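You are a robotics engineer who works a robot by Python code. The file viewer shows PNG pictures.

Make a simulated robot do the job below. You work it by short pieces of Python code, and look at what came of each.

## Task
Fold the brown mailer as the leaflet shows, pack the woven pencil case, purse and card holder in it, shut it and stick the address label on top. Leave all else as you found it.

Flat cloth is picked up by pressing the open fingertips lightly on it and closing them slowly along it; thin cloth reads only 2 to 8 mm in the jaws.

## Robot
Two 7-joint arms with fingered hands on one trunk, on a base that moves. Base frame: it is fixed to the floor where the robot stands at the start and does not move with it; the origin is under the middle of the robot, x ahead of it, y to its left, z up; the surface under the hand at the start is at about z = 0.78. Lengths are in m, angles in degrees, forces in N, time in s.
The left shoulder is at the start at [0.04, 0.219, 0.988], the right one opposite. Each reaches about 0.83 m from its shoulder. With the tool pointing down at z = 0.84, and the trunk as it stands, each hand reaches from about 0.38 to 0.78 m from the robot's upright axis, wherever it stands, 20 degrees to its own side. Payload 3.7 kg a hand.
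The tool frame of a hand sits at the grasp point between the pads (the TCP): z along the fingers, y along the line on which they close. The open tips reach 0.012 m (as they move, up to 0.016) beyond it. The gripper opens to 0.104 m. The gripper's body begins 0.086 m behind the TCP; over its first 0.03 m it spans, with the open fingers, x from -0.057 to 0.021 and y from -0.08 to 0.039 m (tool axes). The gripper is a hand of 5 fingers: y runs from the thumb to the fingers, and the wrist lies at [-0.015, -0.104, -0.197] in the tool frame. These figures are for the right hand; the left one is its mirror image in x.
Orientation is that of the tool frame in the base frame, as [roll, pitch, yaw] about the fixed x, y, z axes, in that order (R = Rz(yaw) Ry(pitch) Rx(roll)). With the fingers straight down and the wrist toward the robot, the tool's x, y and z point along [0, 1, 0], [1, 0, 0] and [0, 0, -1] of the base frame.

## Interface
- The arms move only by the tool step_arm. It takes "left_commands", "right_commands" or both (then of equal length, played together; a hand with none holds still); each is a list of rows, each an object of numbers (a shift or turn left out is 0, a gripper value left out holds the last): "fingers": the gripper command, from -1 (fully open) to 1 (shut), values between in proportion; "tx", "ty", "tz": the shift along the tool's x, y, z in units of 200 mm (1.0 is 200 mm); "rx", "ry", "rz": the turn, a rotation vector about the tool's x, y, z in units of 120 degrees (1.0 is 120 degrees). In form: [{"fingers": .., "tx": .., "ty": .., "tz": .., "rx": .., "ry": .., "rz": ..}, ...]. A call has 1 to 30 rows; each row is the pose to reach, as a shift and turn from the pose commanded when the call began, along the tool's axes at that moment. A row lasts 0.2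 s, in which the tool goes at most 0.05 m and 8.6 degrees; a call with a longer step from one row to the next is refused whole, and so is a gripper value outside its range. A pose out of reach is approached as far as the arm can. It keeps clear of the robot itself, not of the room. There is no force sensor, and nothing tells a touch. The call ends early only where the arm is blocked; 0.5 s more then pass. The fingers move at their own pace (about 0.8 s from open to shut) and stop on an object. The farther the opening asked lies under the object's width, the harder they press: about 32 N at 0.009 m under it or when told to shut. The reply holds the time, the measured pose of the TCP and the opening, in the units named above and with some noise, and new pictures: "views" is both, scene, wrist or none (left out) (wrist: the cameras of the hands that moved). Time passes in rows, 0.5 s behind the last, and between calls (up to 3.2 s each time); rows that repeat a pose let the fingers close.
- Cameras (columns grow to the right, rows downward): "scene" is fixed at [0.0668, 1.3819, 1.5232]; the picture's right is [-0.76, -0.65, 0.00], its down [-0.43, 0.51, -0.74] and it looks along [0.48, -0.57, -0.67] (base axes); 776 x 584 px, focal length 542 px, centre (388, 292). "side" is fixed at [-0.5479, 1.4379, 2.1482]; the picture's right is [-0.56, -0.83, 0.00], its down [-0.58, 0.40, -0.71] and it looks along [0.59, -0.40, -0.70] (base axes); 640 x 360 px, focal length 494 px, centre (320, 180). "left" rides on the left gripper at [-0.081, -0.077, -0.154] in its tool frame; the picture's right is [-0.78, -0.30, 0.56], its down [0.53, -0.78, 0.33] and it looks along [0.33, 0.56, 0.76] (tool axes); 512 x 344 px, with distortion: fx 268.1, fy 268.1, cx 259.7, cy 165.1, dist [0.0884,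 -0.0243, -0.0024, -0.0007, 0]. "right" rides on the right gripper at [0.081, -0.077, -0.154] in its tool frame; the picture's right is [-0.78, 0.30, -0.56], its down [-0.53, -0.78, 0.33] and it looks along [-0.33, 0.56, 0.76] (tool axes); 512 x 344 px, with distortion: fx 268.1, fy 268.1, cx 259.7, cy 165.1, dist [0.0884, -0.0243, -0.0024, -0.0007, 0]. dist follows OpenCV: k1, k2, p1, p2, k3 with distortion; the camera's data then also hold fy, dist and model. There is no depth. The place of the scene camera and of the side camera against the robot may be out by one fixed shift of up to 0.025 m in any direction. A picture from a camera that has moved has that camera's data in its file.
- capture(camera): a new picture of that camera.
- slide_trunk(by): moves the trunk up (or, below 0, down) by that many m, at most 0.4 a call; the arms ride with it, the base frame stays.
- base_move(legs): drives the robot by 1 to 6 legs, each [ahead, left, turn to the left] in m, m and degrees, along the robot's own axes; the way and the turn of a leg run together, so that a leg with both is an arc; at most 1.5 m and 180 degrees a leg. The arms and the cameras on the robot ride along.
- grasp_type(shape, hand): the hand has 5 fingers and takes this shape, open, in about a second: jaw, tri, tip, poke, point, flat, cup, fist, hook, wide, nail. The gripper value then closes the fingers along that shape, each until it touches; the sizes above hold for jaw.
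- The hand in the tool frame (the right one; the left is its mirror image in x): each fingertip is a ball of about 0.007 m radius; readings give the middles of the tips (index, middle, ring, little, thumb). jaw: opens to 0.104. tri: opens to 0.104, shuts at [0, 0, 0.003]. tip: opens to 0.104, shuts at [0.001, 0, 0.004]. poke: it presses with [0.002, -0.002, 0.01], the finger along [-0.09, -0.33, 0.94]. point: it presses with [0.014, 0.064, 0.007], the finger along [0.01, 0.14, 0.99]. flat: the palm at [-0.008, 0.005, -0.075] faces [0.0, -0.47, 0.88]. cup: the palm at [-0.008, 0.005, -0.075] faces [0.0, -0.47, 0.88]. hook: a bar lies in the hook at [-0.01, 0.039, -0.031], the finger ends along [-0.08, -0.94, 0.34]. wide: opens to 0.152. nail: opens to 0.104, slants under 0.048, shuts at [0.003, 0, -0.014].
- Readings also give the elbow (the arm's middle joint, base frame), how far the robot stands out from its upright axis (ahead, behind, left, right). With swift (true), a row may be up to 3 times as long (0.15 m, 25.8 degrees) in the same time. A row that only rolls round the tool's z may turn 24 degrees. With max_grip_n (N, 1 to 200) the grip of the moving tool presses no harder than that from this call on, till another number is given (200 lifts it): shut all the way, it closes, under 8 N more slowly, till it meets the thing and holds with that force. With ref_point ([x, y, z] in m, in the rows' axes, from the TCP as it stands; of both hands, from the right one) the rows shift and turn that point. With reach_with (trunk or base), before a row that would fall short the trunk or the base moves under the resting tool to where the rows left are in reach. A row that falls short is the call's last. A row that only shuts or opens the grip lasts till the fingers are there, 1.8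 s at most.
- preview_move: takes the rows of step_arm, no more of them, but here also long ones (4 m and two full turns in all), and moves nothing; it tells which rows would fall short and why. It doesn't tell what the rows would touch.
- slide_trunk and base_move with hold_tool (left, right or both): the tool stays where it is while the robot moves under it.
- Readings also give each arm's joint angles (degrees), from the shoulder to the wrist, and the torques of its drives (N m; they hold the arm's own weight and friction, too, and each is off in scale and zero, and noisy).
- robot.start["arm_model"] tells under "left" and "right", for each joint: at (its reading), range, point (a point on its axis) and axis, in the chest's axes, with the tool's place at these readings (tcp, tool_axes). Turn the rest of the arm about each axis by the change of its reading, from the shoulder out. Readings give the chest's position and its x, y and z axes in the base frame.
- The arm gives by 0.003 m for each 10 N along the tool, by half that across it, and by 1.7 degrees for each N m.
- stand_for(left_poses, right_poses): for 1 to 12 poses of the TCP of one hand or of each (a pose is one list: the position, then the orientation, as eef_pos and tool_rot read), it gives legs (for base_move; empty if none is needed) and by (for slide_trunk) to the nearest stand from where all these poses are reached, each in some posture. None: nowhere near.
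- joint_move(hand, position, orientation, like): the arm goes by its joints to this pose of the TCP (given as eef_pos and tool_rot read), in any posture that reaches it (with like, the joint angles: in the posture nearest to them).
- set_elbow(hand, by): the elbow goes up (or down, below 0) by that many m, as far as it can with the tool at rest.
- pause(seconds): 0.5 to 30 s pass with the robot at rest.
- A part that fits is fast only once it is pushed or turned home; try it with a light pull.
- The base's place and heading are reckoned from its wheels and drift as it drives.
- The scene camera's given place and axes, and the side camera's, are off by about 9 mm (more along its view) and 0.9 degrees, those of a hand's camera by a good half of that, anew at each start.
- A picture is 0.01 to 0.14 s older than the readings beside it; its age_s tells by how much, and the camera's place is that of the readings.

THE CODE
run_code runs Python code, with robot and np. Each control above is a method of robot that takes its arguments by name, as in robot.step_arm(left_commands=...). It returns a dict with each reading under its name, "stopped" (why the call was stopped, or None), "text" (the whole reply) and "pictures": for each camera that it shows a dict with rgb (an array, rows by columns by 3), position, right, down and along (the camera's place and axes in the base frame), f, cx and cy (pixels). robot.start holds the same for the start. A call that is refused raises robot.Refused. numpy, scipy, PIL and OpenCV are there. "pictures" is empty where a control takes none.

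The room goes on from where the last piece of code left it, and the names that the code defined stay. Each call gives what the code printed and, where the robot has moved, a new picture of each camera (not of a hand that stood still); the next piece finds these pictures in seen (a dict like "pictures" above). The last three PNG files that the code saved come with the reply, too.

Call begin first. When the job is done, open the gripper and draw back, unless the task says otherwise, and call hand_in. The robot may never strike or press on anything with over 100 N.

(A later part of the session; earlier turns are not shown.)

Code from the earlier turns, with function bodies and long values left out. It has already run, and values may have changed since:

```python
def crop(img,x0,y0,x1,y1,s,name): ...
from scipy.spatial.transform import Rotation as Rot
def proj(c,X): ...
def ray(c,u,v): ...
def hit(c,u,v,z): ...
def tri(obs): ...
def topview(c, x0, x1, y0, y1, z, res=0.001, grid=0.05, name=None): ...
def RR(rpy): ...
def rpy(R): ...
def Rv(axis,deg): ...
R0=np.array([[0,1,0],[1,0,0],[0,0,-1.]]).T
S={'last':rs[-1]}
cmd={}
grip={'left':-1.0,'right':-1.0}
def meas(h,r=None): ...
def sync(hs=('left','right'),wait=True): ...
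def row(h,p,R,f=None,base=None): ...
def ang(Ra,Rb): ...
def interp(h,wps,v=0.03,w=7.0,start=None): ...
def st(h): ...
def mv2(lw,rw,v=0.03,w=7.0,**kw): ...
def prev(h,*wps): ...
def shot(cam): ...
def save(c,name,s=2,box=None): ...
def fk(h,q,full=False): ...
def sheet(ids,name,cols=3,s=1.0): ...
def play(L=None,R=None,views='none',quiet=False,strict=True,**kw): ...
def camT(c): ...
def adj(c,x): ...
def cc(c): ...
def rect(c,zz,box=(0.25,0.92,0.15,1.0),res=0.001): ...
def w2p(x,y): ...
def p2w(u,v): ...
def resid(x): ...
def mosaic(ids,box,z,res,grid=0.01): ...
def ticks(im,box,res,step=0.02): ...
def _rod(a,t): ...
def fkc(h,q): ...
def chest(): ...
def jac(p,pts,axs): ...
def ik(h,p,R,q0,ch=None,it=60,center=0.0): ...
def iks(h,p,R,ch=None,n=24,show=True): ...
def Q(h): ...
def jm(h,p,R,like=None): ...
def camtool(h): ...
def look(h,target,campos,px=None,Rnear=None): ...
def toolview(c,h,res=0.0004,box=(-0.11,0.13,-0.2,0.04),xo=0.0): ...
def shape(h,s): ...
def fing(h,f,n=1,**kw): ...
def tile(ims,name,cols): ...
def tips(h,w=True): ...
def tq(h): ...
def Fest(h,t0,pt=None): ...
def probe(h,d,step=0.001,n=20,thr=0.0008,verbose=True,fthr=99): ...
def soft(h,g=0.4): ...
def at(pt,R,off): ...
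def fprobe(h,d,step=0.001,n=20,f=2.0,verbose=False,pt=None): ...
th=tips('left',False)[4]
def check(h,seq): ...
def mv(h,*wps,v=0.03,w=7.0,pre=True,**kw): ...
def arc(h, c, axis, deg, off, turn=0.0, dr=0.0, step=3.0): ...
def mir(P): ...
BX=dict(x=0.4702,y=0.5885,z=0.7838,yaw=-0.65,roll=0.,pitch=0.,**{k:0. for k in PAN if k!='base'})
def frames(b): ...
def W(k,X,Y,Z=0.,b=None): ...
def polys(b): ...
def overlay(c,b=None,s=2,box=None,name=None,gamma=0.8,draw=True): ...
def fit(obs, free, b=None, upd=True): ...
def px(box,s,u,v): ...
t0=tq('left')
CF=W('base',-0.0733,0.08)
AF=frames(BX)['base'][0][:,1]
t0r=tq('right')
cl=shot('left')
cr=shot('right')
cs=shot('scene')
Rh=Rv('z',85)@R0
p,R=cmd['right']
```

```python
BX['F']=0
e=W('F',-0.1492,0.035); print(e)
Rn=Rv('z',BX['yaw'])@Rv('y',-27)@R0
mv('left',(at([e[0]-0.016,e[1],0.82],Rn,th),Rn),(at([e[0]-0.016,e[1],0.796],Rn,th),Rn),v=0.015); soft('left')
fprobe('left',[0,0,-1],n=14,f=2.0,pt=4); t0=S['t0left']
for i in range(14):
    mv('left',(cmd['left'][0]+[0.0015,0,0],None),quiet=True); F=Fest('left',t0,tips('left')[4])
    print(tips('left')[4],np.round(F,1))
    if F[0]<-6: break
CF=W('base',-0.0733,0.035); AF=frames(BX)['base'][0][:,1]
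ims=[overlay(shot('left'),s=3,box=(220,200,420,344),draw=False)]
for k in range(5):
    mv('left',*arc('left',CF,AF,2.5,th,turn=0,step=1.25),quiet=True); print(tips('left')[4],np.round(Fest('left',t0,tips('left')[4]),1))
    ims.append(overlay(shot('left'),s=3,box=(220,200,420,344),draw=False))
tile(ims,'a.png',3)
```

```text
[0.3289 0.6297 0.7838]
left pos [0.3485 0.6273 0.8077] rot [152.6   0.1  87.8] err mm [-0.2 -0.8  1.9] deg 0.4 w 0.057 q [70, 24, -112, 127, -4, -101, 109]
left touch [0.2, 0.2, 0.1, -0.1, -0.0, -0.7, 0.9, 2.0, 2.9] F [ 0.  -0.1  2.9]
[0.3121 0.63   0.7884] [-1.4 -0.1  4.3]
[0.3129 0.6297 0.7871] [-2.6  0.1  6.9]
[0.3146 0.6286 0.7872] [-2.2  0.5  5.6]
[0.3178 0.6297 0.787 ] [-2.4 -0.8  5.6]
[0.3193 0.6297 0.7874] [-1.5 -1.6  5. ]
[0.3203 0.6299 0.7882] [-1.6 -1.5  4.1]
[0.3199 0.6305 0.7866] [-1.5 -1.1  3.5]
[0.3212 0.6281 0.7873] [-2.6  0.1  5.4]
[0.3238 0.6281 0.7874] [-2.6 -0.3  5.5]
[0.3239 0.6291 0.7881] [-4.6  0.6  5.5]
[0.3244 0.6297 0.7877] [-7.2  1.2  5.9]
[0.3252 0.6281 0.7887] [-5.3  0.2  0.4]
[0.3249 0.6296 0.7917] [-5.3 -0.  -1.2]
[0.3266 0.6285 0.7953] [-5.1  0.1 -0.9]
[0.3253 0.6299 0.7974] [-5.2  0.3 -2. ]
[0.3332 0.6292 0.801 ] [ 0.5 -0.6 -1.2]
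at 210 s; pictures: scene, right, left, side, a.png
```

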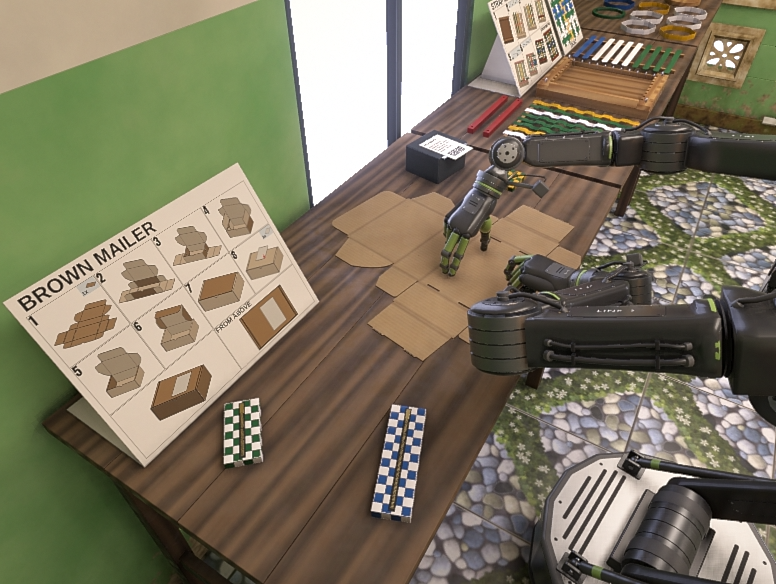

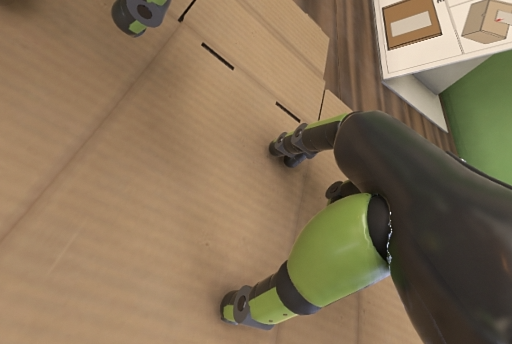

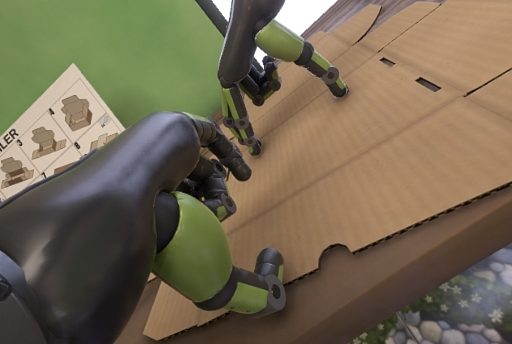

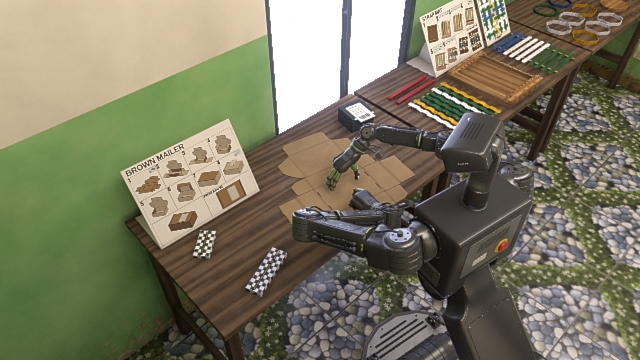

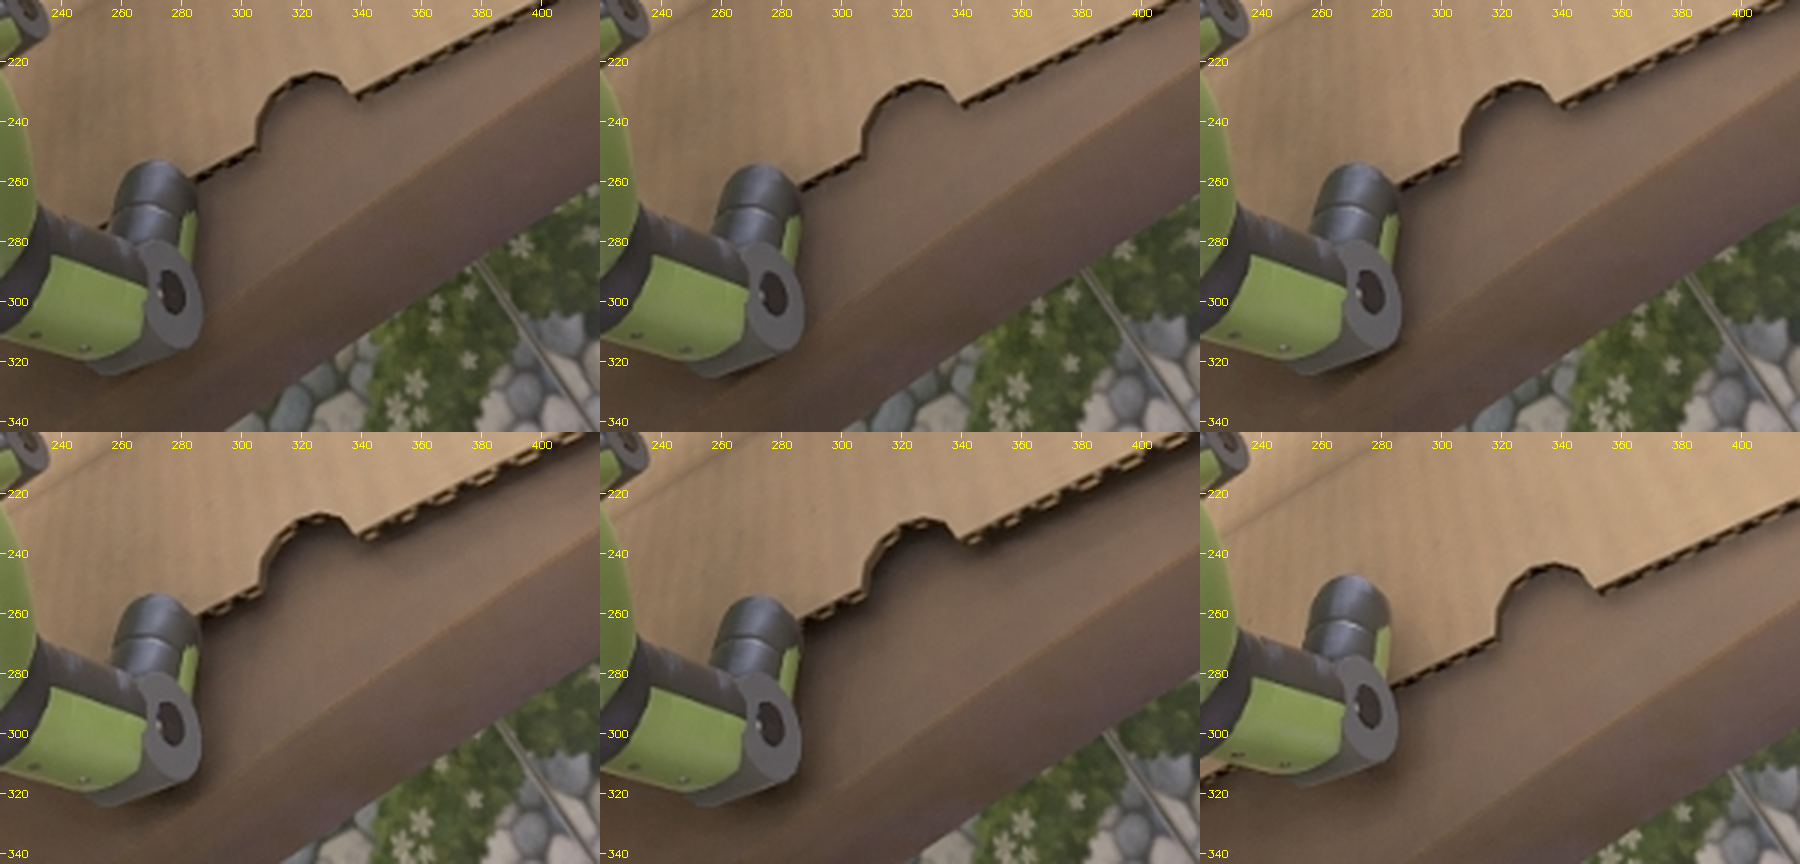

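```python
mv('left',(cmd['left'][0]+[-0.025,0,0.015],None),quiet=True)
fing('left',0.2,2); th=tips('left',False)[4]; print(tips('left',False))
Rn=Rv('z',BX['yaw'])@Rv('y',-9)@R0
mv('left',(at([e[0]-0.014,e[1],0.81],Rn,th),Rn),(at([e[0]-0.014,e[1],0.796],Rn,th),Rn),v=0.015); soft('left')
fprobe('left',[0,0,-1],n=14,f=1.5,pt=4); t0=S['t0left']
for i in range(14):
    mv('left',(cmd['left'][0]+[0.0012,0,0],None),quiet=True); F=Fest('left',t0,tips('left')[4])
    print(tips('left')[4],np.round(F,1))
    if F[0]<-3.2 and i>3: break
ims=[overlay(shot('left'),s=3,box=(220,200,420,344),draw=False)]
for k in range(5):
    mv('left',*arc('left',CF,AF,2.5,th,turn=-2.2,step=1.25),quiet=True); print(tips('left')[4],np.round(Fest('left',t0,tips('left')[4]),1))
    ims.append(overlay(shot('left'),s=3,box=(220,200,420,344),draw=False))
tile(ims,'a.png',3)
```

```text
[[-0.0014  0.0271 -0.0141]
 [ 0.0093 -0.0038 -0.0475]
 [ 0.0245 -0.0072 -0.0554]
 [ 0.0359 -0.0075 -0.0613]
 [-0.0006 -0.0292 -0.0151]]
left pos [0.3458 0.6292 0.7834] rot [171.   -0.2  88. ] err mm [-0.3  0.1 -2.3] deg 0.2 w 0.0421 q [72, 26, -104, 123, 19, -91, 102]
left touch [-0.1, 0.9, -0.5, -0.1, -0.6, -0.7, 1.4, 5.1] F [-0.7 -0.   5.1]
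[0.3159 0.6299 0.788 ] [-0.9 -0.3  5.6]
[0.3159 0.6287 0.7885] [-1.5 -1.1  5.3]
[0.3163 0.6298 0.7886] [-1.4 -0.4  5. ]
[0.3193 0.63   0.7882] [-1.6 -0.7  5.4]
[0.3189 0.6303 0.7876] [-1.8  0.   5.5]
[0.3204 0.6295 0.7882] [-2.3  0.7  6.3]
[0.3206 0.6294 0.7882] [-2.4  0.1  6.3]
[0.323  0.6291 0.7876] [-2.2  0.8  6.5]
[0.3239 0.6298 0.788 ] [-2.6  0.6  6.5]
[0.3251 0.6294 0.7889] [-2.4 -0.3  5.8]
[0.3255 0.6296 0.7889] [-4.1  0.5  6.4]
[0.3238 0.6269 0.7863] [-3.8  0.6  0.2]
[0.3261 0.6293 0.7925] [-6.1  0.5 -1.9]
[0.3261 0.6292 0.7954] [-5.   0.7 -1.9]
[0.3261 0.6278 0.7971] [-3.1  0.1 -2.9]
[0.3309 0.627  0.8024] [ 3.5 -1.1 -2.2]
at 232 s; pictures: scene, left, side, a.png
```

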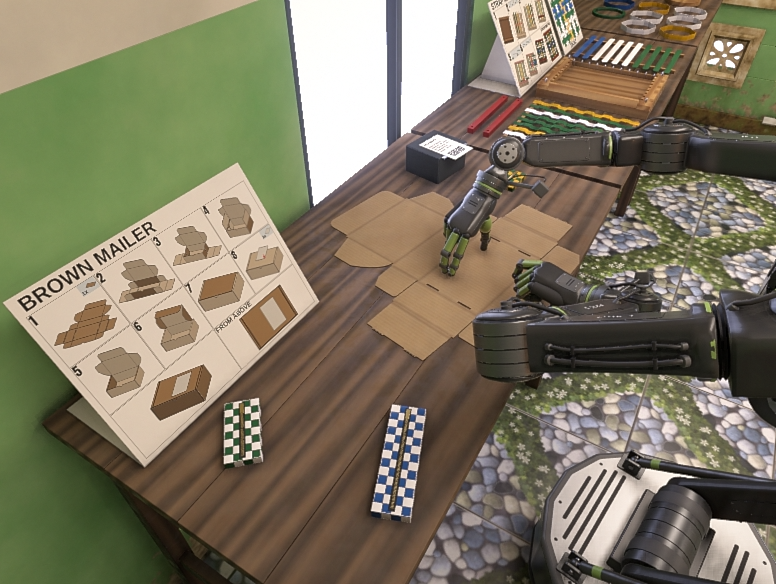

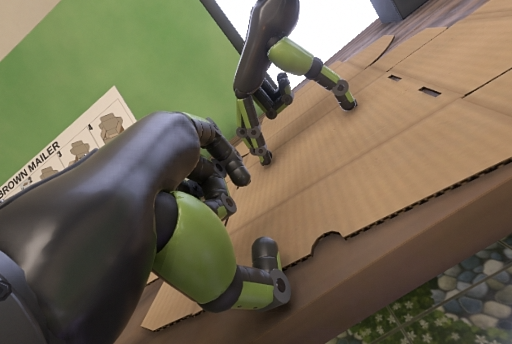

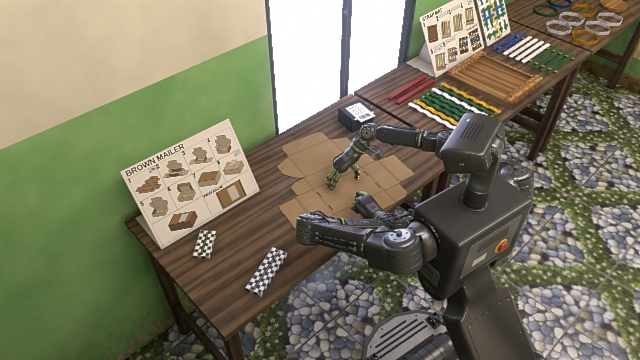

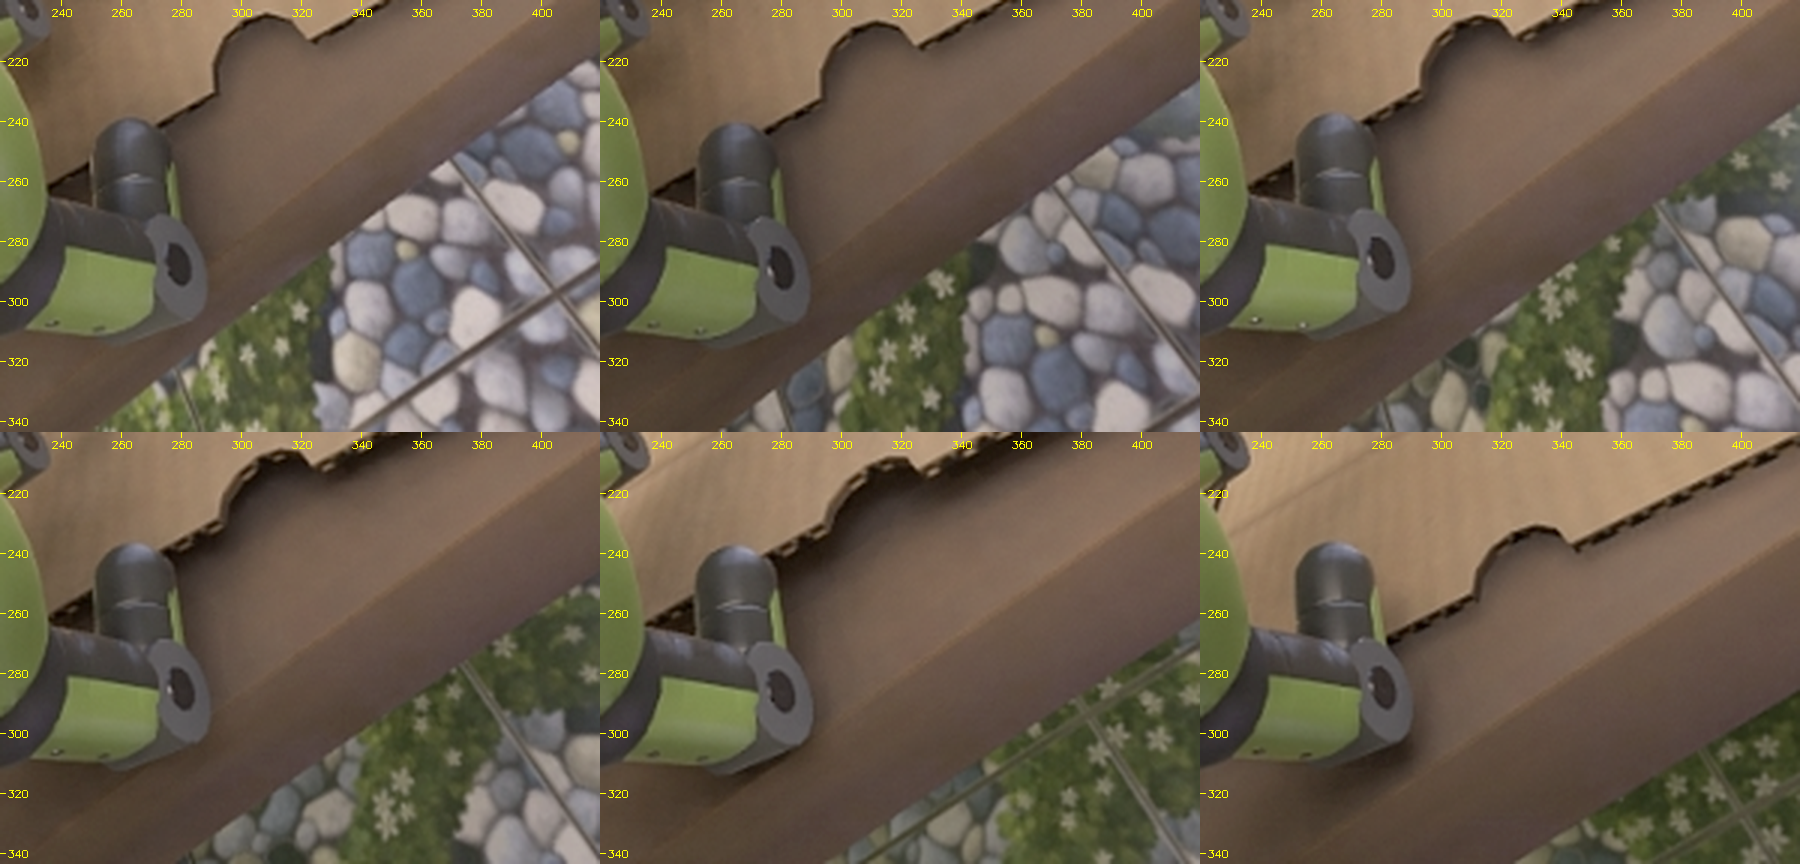

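```python
mv2([(cmd['left'][0]+[0.0,0.02,0.05],None),([0.45,0.78,0.88],R0)],[(cmd['right'][0]+[0,0,0.05],None),([0.52,0.42,0.88],Rv('z',20)@R0)],v=0.025)
shape('left','poke'); shape('right','poke')
PK={h:tips(h,False)[0] for h in('left','right')}; print(PK)
eL=W('base',0.0715+0.018,0.225); eR=W('base',0.0715+0.018,-0.225); print(eL,eR)
RL=Rv('z',-10)@R0; RRt=Rv('z',10)@R0
mv2([(at([*eL[:2],0.83],RL,PK['left']),RL),(at([*eL[:2],0.797],RL,PK['left']),RL)],[(at([*eR[:2],0.83],RRt,PK['right']),RRt),(at([*eR[:2],0.797],RRt,PK['right']),RRt)],v=0.02)
soft('left');soft('right')
for h in('left','right'):
    fprobe(h,[0,0,-1],n=14,f=1.5,pt=0); print(tips(h)[0])
```

```text
left pos [0.4481 0.7814 0.8797] rot [179.9   0.1  89.8] err mm [-1.9  1.4 -0.3] deg 0.2 w 0.041 q [94, 50, -101, 113, 53, -67, 73]
right pos [0.521  0.4174 0.8799] rot [179.8  -0.1 109.8] err mm [ 1.  -2.6 -0.1] deg 0.3 w 0.097 q [87, 44, -92, 91, 68, -54, 34]
{'left': array([-0.0014,  0.0005,  0.003 ]), 'right': array([0.0024, 0.004 , 0.004 ])}
[0.5742 0.8111 0.7838] [0.5582 0.3613 0.7838]
left pos [0.5731 0.811  0.7988] rot [-179.8    0.3   80.4] err mm [-0.8 -1.5 -1.2] deg 0.5 w 0.0 q [83, 39, -101, 74, 65, -42, 40]
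right pos [0.5537 0.3579 0.7992] rot [179.8   0.  100.3] err mm [-1.  -0.4 -1.8] deg 0.4 w 0.0 q [79, 43, -95, 78, 62, -44, 37]
left touch [-0.8, -0.2, -0.5, -0.8, 0.0, 0.1, 0.1, 2.1] F [ 0.1 -0.6  2.1]
[0.5714 0.8115 0.7882]
right touch [-0.5, 0.2, -0.8, 0.1, -1.1, -0.2, -1.5, 0.9, 1.6] F [0.5 0.2 1.6]
[0.5543 0.3608 0.7881]
at 254 s; pictures: scene, right, left, side
```

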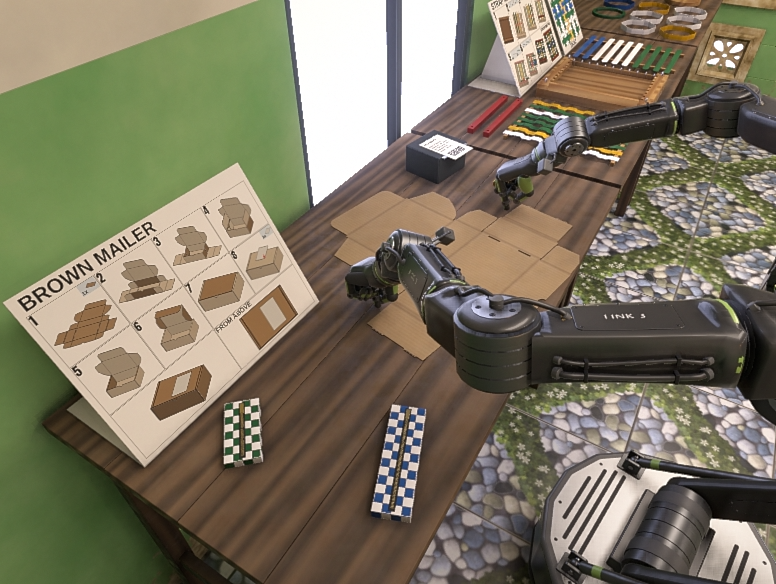

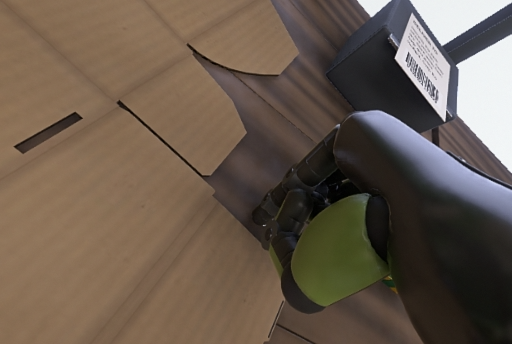

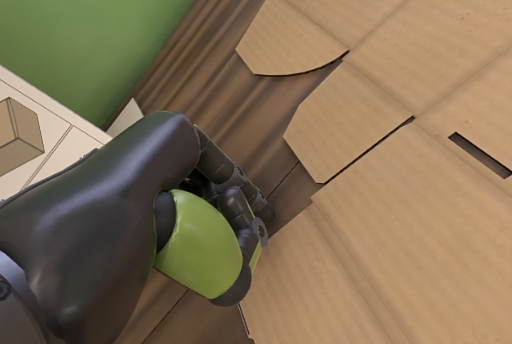

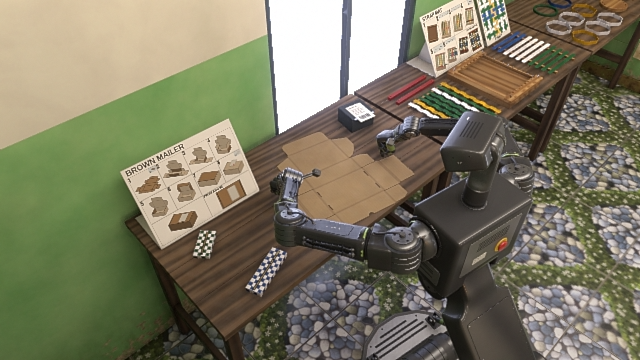

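```python
dl=0.5007-tips('left')[0][0]; dr=0.5164-tips('right')[0][0]
def par(wl,wr,n,**kw):
    out={}
    for h,w in(('left',wl),('right',wr)):
        p,R=cmd[h]; q=np.asarray(w[0],float); Qq=R if w[1] is None else w[1]; rv=Rot.from_matrix(R.T@Qq).as_rotvec()
        out[h]=[(p+(q-p)*i/n,R@Rot.from_rotvec(rv*i/n).as_matrix(),grip[h]) for i in range(1,n+1)]
    return play(L=out['left'],R=out['right'],**kw)
par((cmd['left'][0]+[dl,0,0.0003],None),(cmd['right'][0]+[dr,0,0.0003],None),14)
BX['x']=0.432;BX['yaw']=2
cl=shot('left');cr=shot('right');cs=shot('scene')
tile([overlay(cl,s=1.6),overlay(cr,s=1.6)],'a.png',2); overlay(cs,s=3,box=(320,180,620,400),name='b.png');
```

```text
left pos [0.5018 0.8127 0.7922] rot [-179.9    0.2   80. ] err mm [1.4 0.8 2.4] deg 0.2 w 0.0 q [83, 48, -103, 94, 53, -45, 54]
right pos [0.5182 0.3588 0.7909] rot [179.5   0.  100.3] err mm [1.8 0.7 1.3] deg 0.5 w 0.0 q [78, 48, -95, 88, 56, -46, 45]
at 257 s; pictures: scene, right, left, side, a.png, b.png
```

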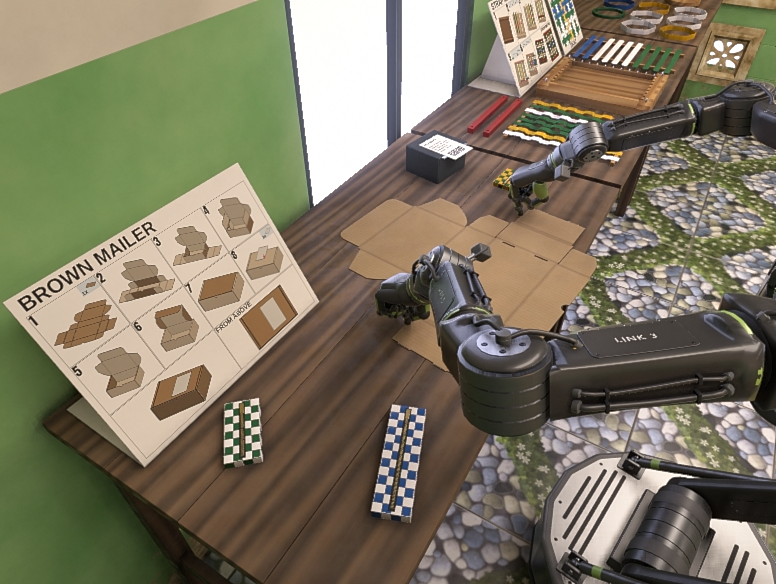

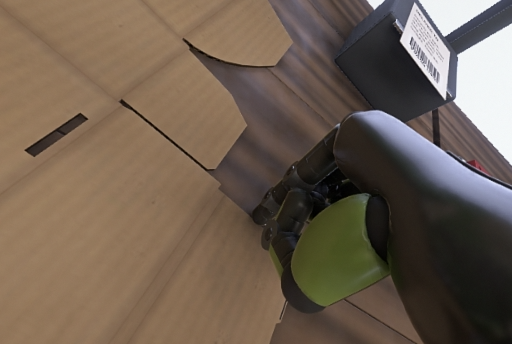

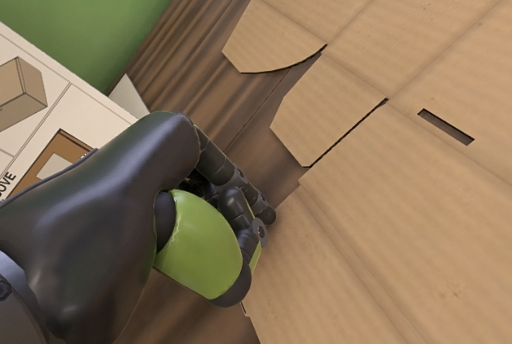

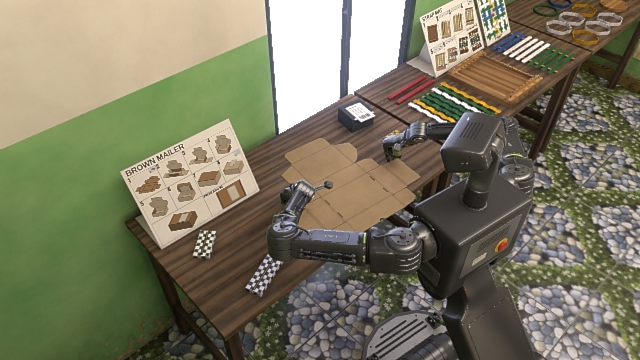

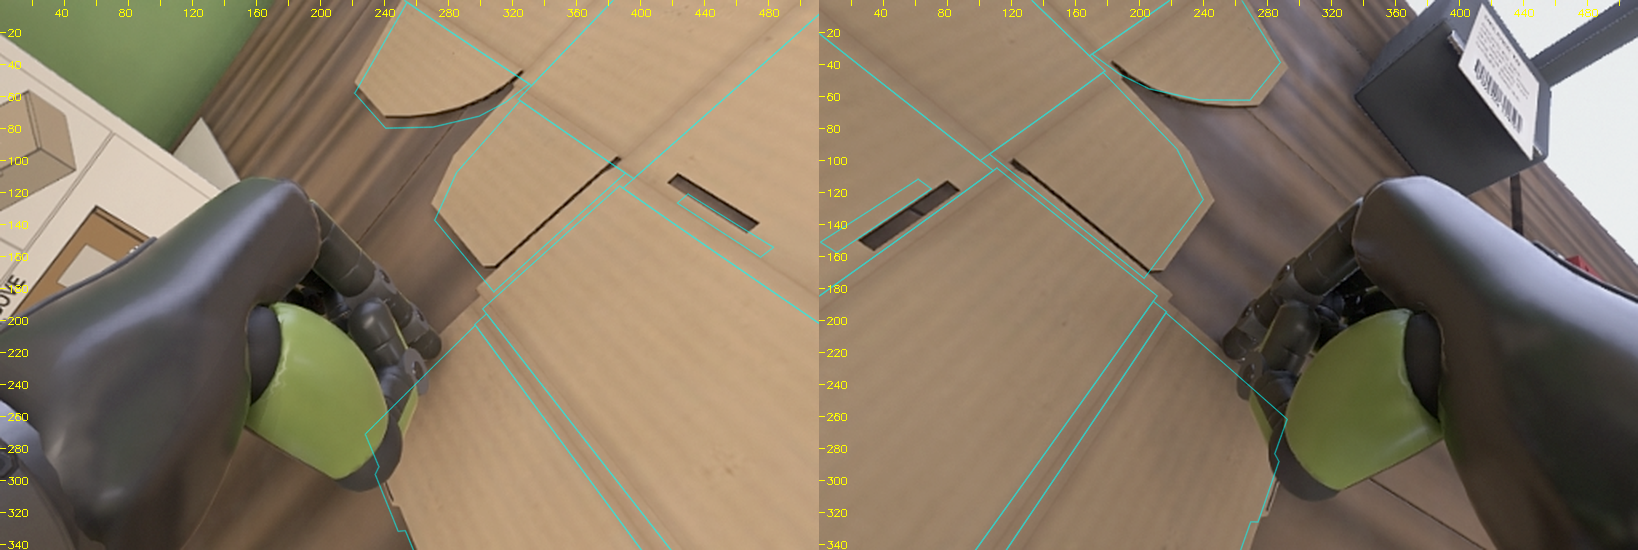

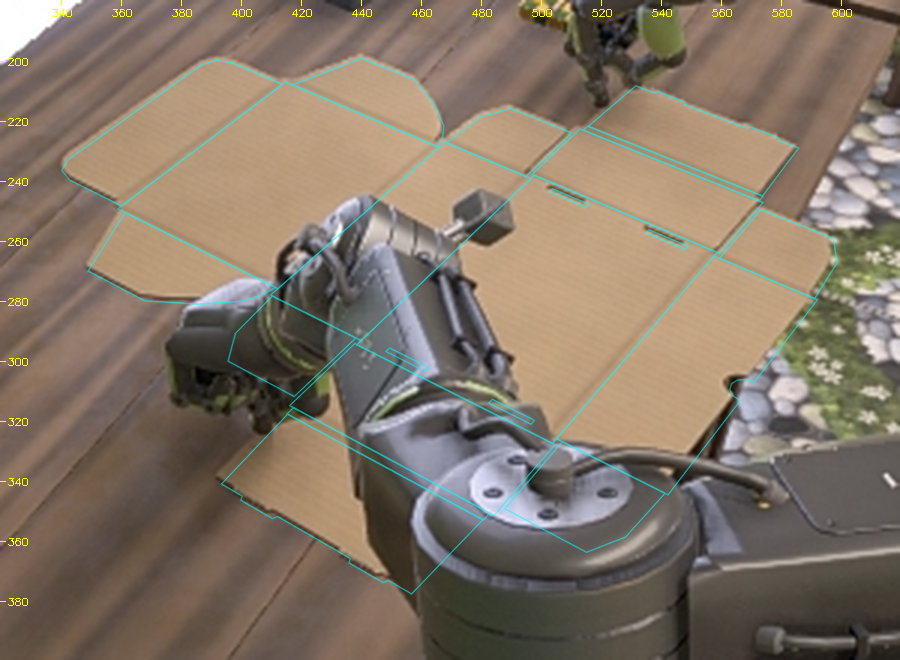

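```python
o=(0,0)
fit([(cl,'base',0.039,0.109,*px(o,1.6,713,203)),(cr,'base',0.039,-0.109,*px(o,1.6,908-819,215)),(cl,'eBL',0.131,0.1825,*px(o,1.6,432,203)),(cr,'eBR',0.131,-0.1825,*px(o,1.6,1214-819,200)),
 (cl,'wL',0.2635,0.17,*px(o,1.6,355,81)),(cr,'wR',0.2635,-0.17,*px(o,1.6,1287-819,66)),(cs,'iL',0.0683,0.2708,*px((320,180),3,217,476)),(cs,'iR',-0.0683,-0.2708,*px((320,180),3,797,147)),(cs,'F',-0.1492,0.011,*px((320,180),3,727,391))],['x','y','yaw','z'],upd=False)
fit([(cl,'base',0.039,0.109,*px(o,1.6,713,203)),(cr,'base',0.039,-0.109,*px(o,1.6,908-819,215)),(cl,'eBL',0.131,0.1825,*px(o,1.6,432,203)),(cr,'eBR',0.131,-0.1825,*px(o,1.6,1214-819,200)),
 (cl,'wL',0.2635,0.17,*px(o,1.6,355,81)),(cr,'wR',0.2635,-0.17,*px(o,1.6,1287-819,66)),(cs,'iL',0.0683,0.2708,*px((320,180),3,217,476)),(cs,'iR',-0.0683,-0.2708,*px((320,180),3,797,147)),(cs,'F',-0.1492,0.011,*px((320,180),3,727,391))],['x','y','yaw'])
par((cmd['left'][0]+[0.005,0,0.06],None),(cmd['right'][0]+[0.005,0,0.06],None),5,quiet=True)
shape('right','tri'); shape('left','nail'); fing('left',0.15,2); th=tips('left',False)[4]
Rh=Rv('z',85)@R0; ph=W('base',0.040,-0.035)
mv('right',([*ph[:2],0.83],Rh),([*ph[:2],0.801],Rh),v=0.02); soft('right')
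fprobe('right',[0,0,-1],step=0.0015,n=16,f=10); print(tips('right'))
e=W('F',-0.1492,0.025); print(e,'table edge',0.29+(0.67-e[1])*0.1645)
Rn=Rv('y',-17)@R0
mv('left',([0.34,0.72,0.85],R0),(at([e[0]-0.02,e[1],0.81],Rn,th),Rn),(at([e[0]-0.02,e[1],0.769],Rn,th),Rn),v=0.02); print(tips('left'))
```

```text
{'x': 0.4383, 'y': 0.5861, 'yaw': 1.4316, 'z': 0.784} res [0.2 2.  1.5 0.6 0.7 1.5 1.3 0.9 2.1]
{'x': 0.4384, 'y': 0.5861, 'yaw': 1.43} res [0.3 1.9 1.6 0.6 0.9 1.5 1.3 0.9 2.1]
right pos [0.4796 0.5528 0.8036] rot [-179.7    0.2  174.9] err mm [0.4 0.7 2.6] deg 0.4 w 0.1024 q [74, 24, -85, 67, 105, -57, -52]
right touch [-0.1, 0.3, 1.6, 3.2, 3.9, 7.0, 10.0] F [-1.3  1.6 10. ]
[[0.4764 0.6091 0.79  ]
 [0.4933 0.6104 0.79  ]
 [0.504  0.5425 0.8482]
 [0.5145 0.5391 0.8541]
 [0.4751 0.4938 0.79  ]]
[0.2886 0.6074 0.7838] table edge 0.30029765526758234
left pos [0.298  0.6097 0.7674] rot [162.2   0.2  90. ] err mm [-1.   0.7  4.4] deg 0.8 w 0.0459 q [66, 17, -115, 124, 4, -104, 115]
[[0.3211 0.6087 0.7912]
 [0.28   0.6184 0.8113]
 [0.2748 0.6355 0.8179]
 [0.2718 0.6469 0.824 ]
 [0.2653 0.6086 0.7728]]
at 275 s; pictures: scene, right, left, side
```

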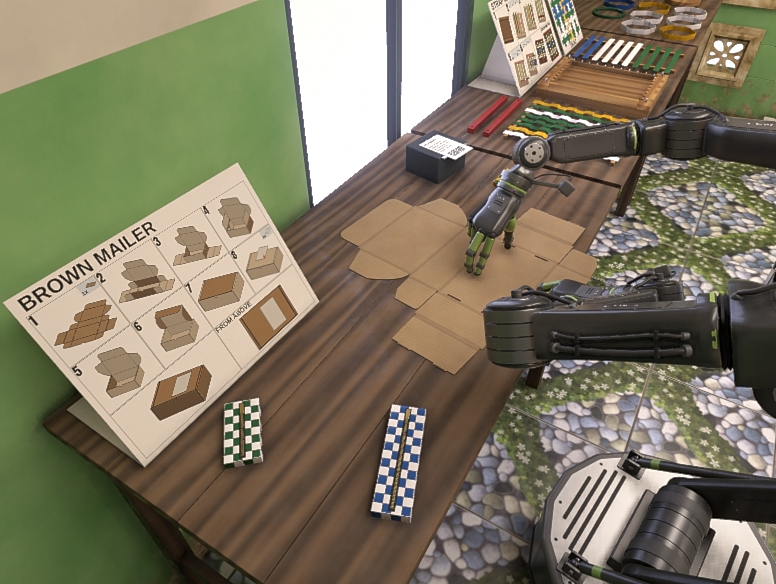

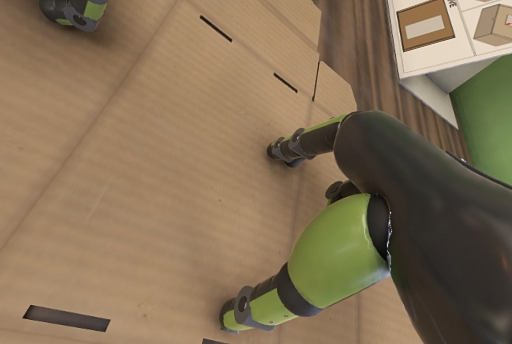

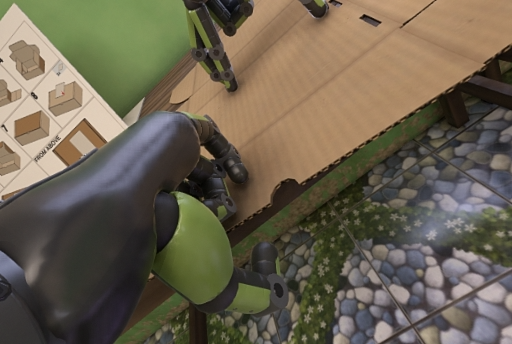

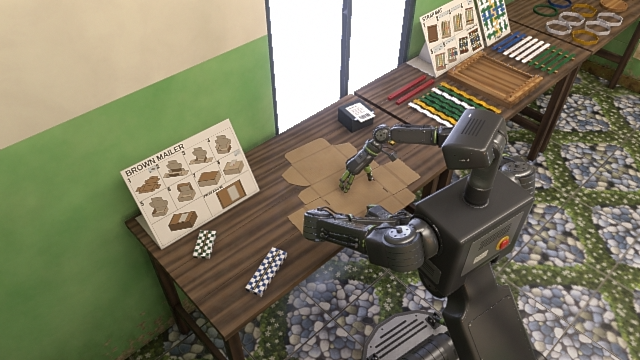

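```python
mv('left',(cmd['left'][0]+[0,0,0.015],None),quiet=True)
fing('left',-0.1,2); th=tips('left',False)[4]
e=W('F',-0.1492,-0.03); print(e,'table edge',0.29+(0.67-e[1])*0.1645)
Rn=Rv('z',-20)@Rv('y',-36)@R0
mv('left',(at([e[0]-0.022,0.60,0.79],Rn,th),Rn),(at([e[0]-0.018,e[1],0.769],Rn,th),Rn),v=0.015); soft('left'); print(tips('left'))
mv('left',(at([e[0]+0.007,e[1],0.769],Rn,th),Rn),v=0.006); print(tips('left'))
t0=tq('left')
cl=shot('left'); overlay(cl,s=2,name='a.png');
```

```text
[0.29   0.5524 0.7838] table edge 0.30934233770309044
left pos [0.3019 0.5409 0.7846] rot [144.   -0.2  69.7] err mm [-1.8  0.2  0.6] deg 0.4 w 0.0563 q [61, 15, -120, 120, -25, -94, 105]
[[0.3249 0.5323 0.8107]
 [0.2759 0.5594 0.8207]
 [0.2753 0.5779 0.8255]
 [0.2747 0.5902 0.8304]
 [0.2703 0.5529 0.7696]]
left pos [0.3293 0.5425 0.7835] rot [144.   -0.1  69.7] err mm [ 0.6  1.8 -0.5] deg 0.3 w 0.0563 q [64, 16, -118, 118, -23, -89, 106]
[[0.3523 0.5339 0.8096]
 [0.3033 0.5611 0.8196]
 [0.3027 0.5796 0.8243]
 [0.3022 0.5919 0.8293]
 [0.2977 0.5544 0.7685]]
at 283 s; pictures: scene, left, side, a.png
```

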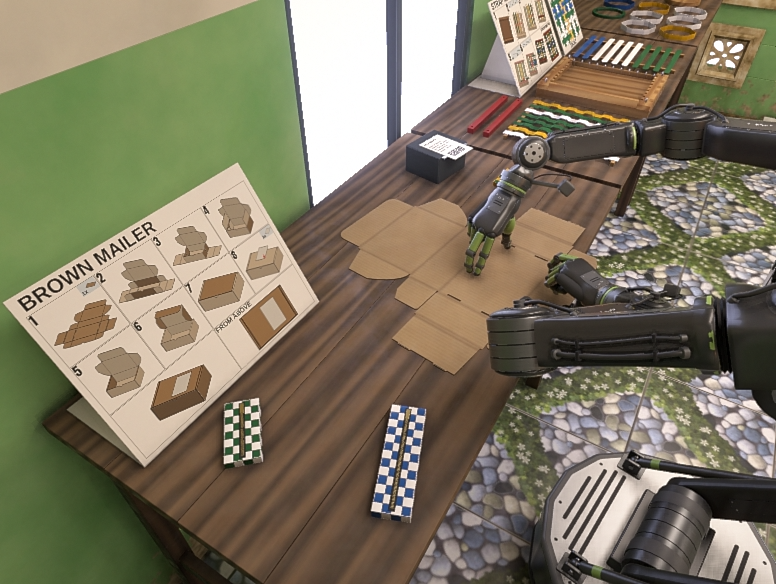

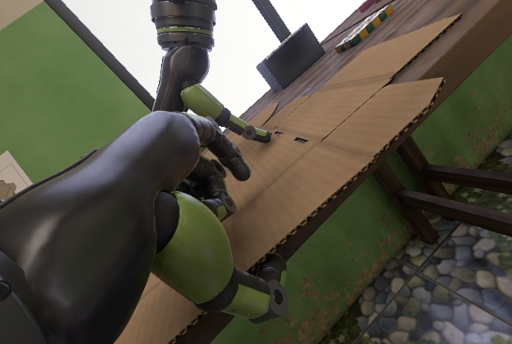

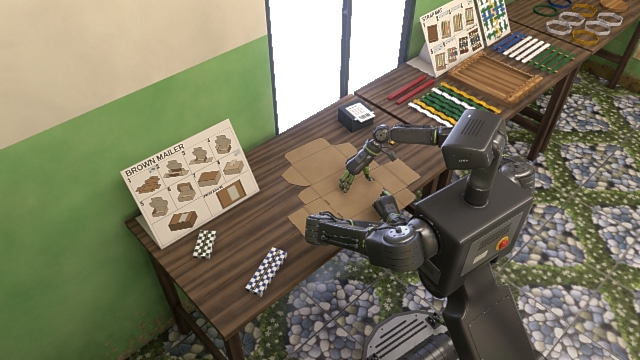

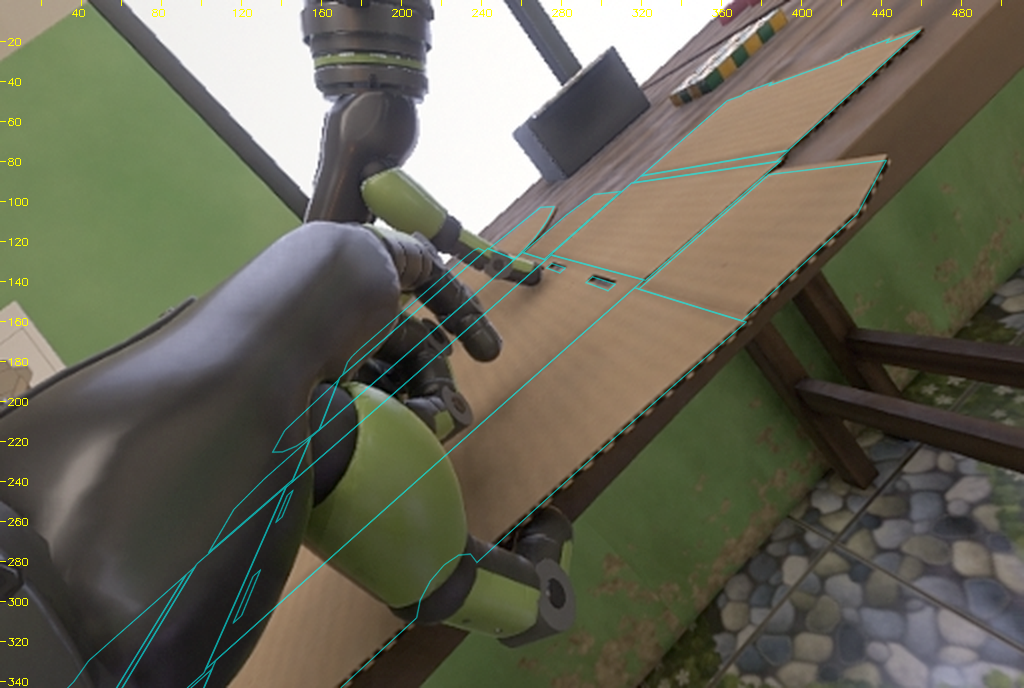

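```python
CF=W('base',-0.0733,-0.03); AF=frames(BX)['base'][0][:,1]
mv('left',(cmd['left'][0]+[0,0,0.002],None),quiet=True); t0=tq('left'); ims=[]
for k in range(3):
    mv('left',(cmd['left'][0]+[0,0,0.005],None),quiet=True); print(tips('left')[4],np.round(Fest('left',t0,tips('left')[4]),1))
for k in range(4):
    mv('left',*arc('left',CF,AF,10,th,dr=-0.001),quiet=True); print(tips('left')[4],np.round(Fest('left',t0,tips('left')[4]),1))
cl=shot('left'); BX['F']=50; overlay(cl,s=2,name='a.png');
```

```text
[0.2955 0.5544 0.7759] [-1.   1.1 -0.2]
[0.2969 0.5547 0.7788] [-1.1  0.7 -0.3]
[0.296  0.5551 0.7846] [-1.   0.7 -1.1]
[0.2998 0.5542 0.7966] [-2.2  1.1 -1.7]
[0.3022 0.5547 0.8067] [-3.3  1.4 -1.3]
[0.3084 0.5543 0.8168] [-4.8  1.7 -2. ]
[0.3129 0.5544 0.8237] [-6.8  1.8 -1.8]
at 291 s; pictures: scene, right, left, side, a.png
```

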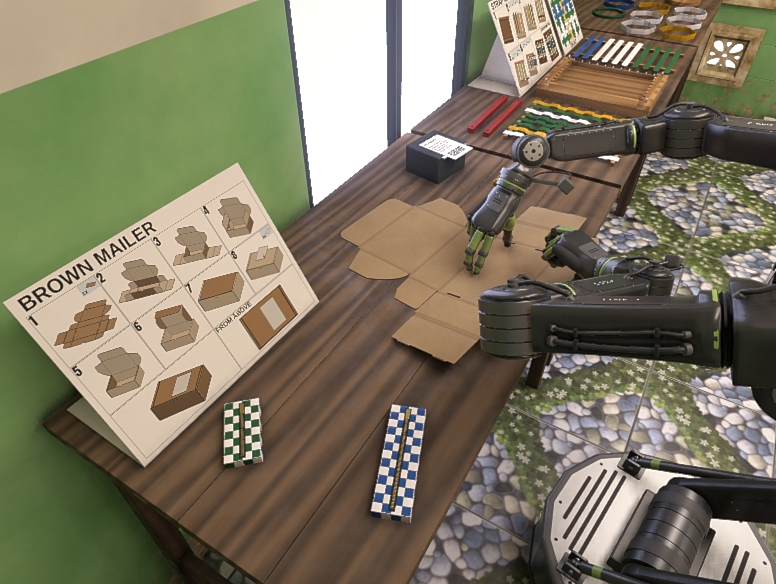

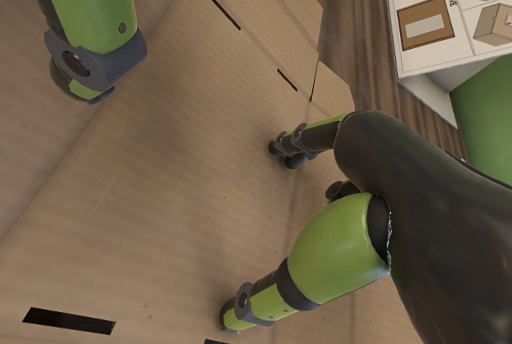

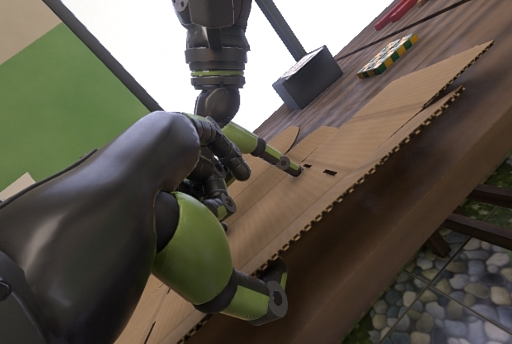

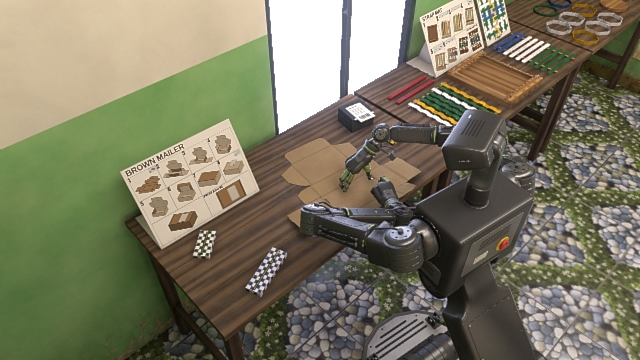

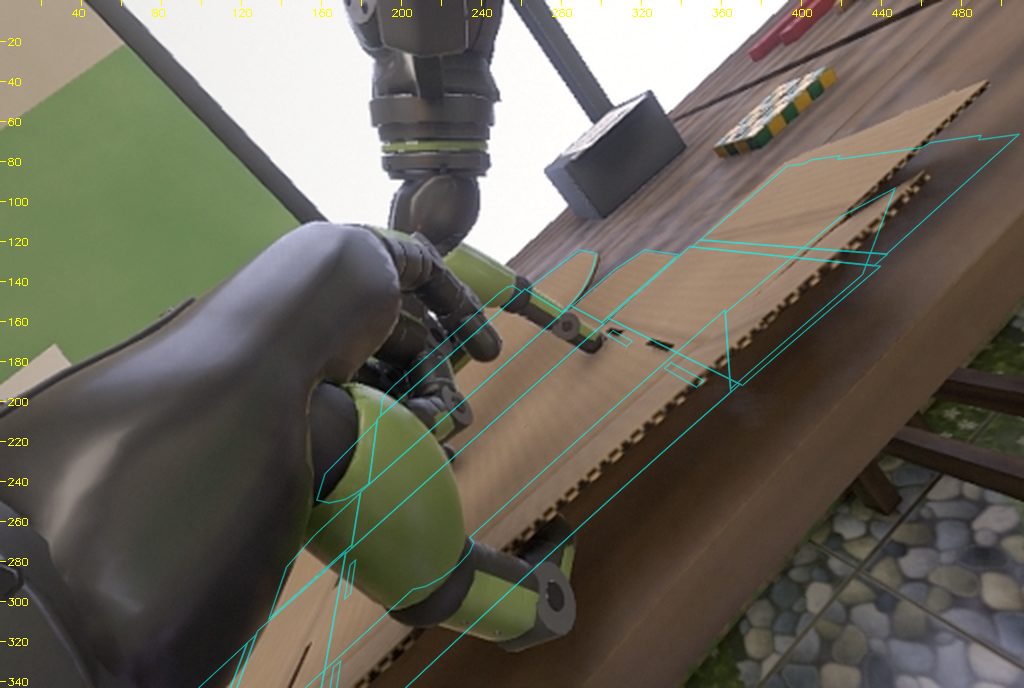

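```python
b2=fit([(cl,'iR',-0.0683,-0.2708,*px(o,2,986,80)),(cl,'eFR',-0.132,-0.1825,*px(o,2,922,172)),(cl,'base',-0.039,-0.109,*px(o,2,659,345)),(cl,'base',0.039,-0.109,*px(o,2,615,331)),(cl,'iR',0.0683,-0.2708,*px(o,2,787,163))],['x','z','pitch','F'],upd=False)
mv('left',*arc('left',CF,AF,-40,th,dr=0.004),quiet=True)
mv('left',(cmd['left'][0]+[-0.01,0,-0.008],None),quiet=True)
print(tips('left')[4],np.round(Fest('left',t0,tips('left')[4]),1))
cl=shot('left'); BX['F']=10; overlay(cl,s=2,name='a.png');
```

```text
{'x': 0.4409, 'z': 0.7962, 'pitch': 10.6285, 'F': 14.1229} res [2.3 0.9 1.3 0.7 1.8]
[0.2865 0.5555 0.778 ] [0.3 0.4 0.2]
at 297 s; pictures: scene, right, left, side, a.png
```

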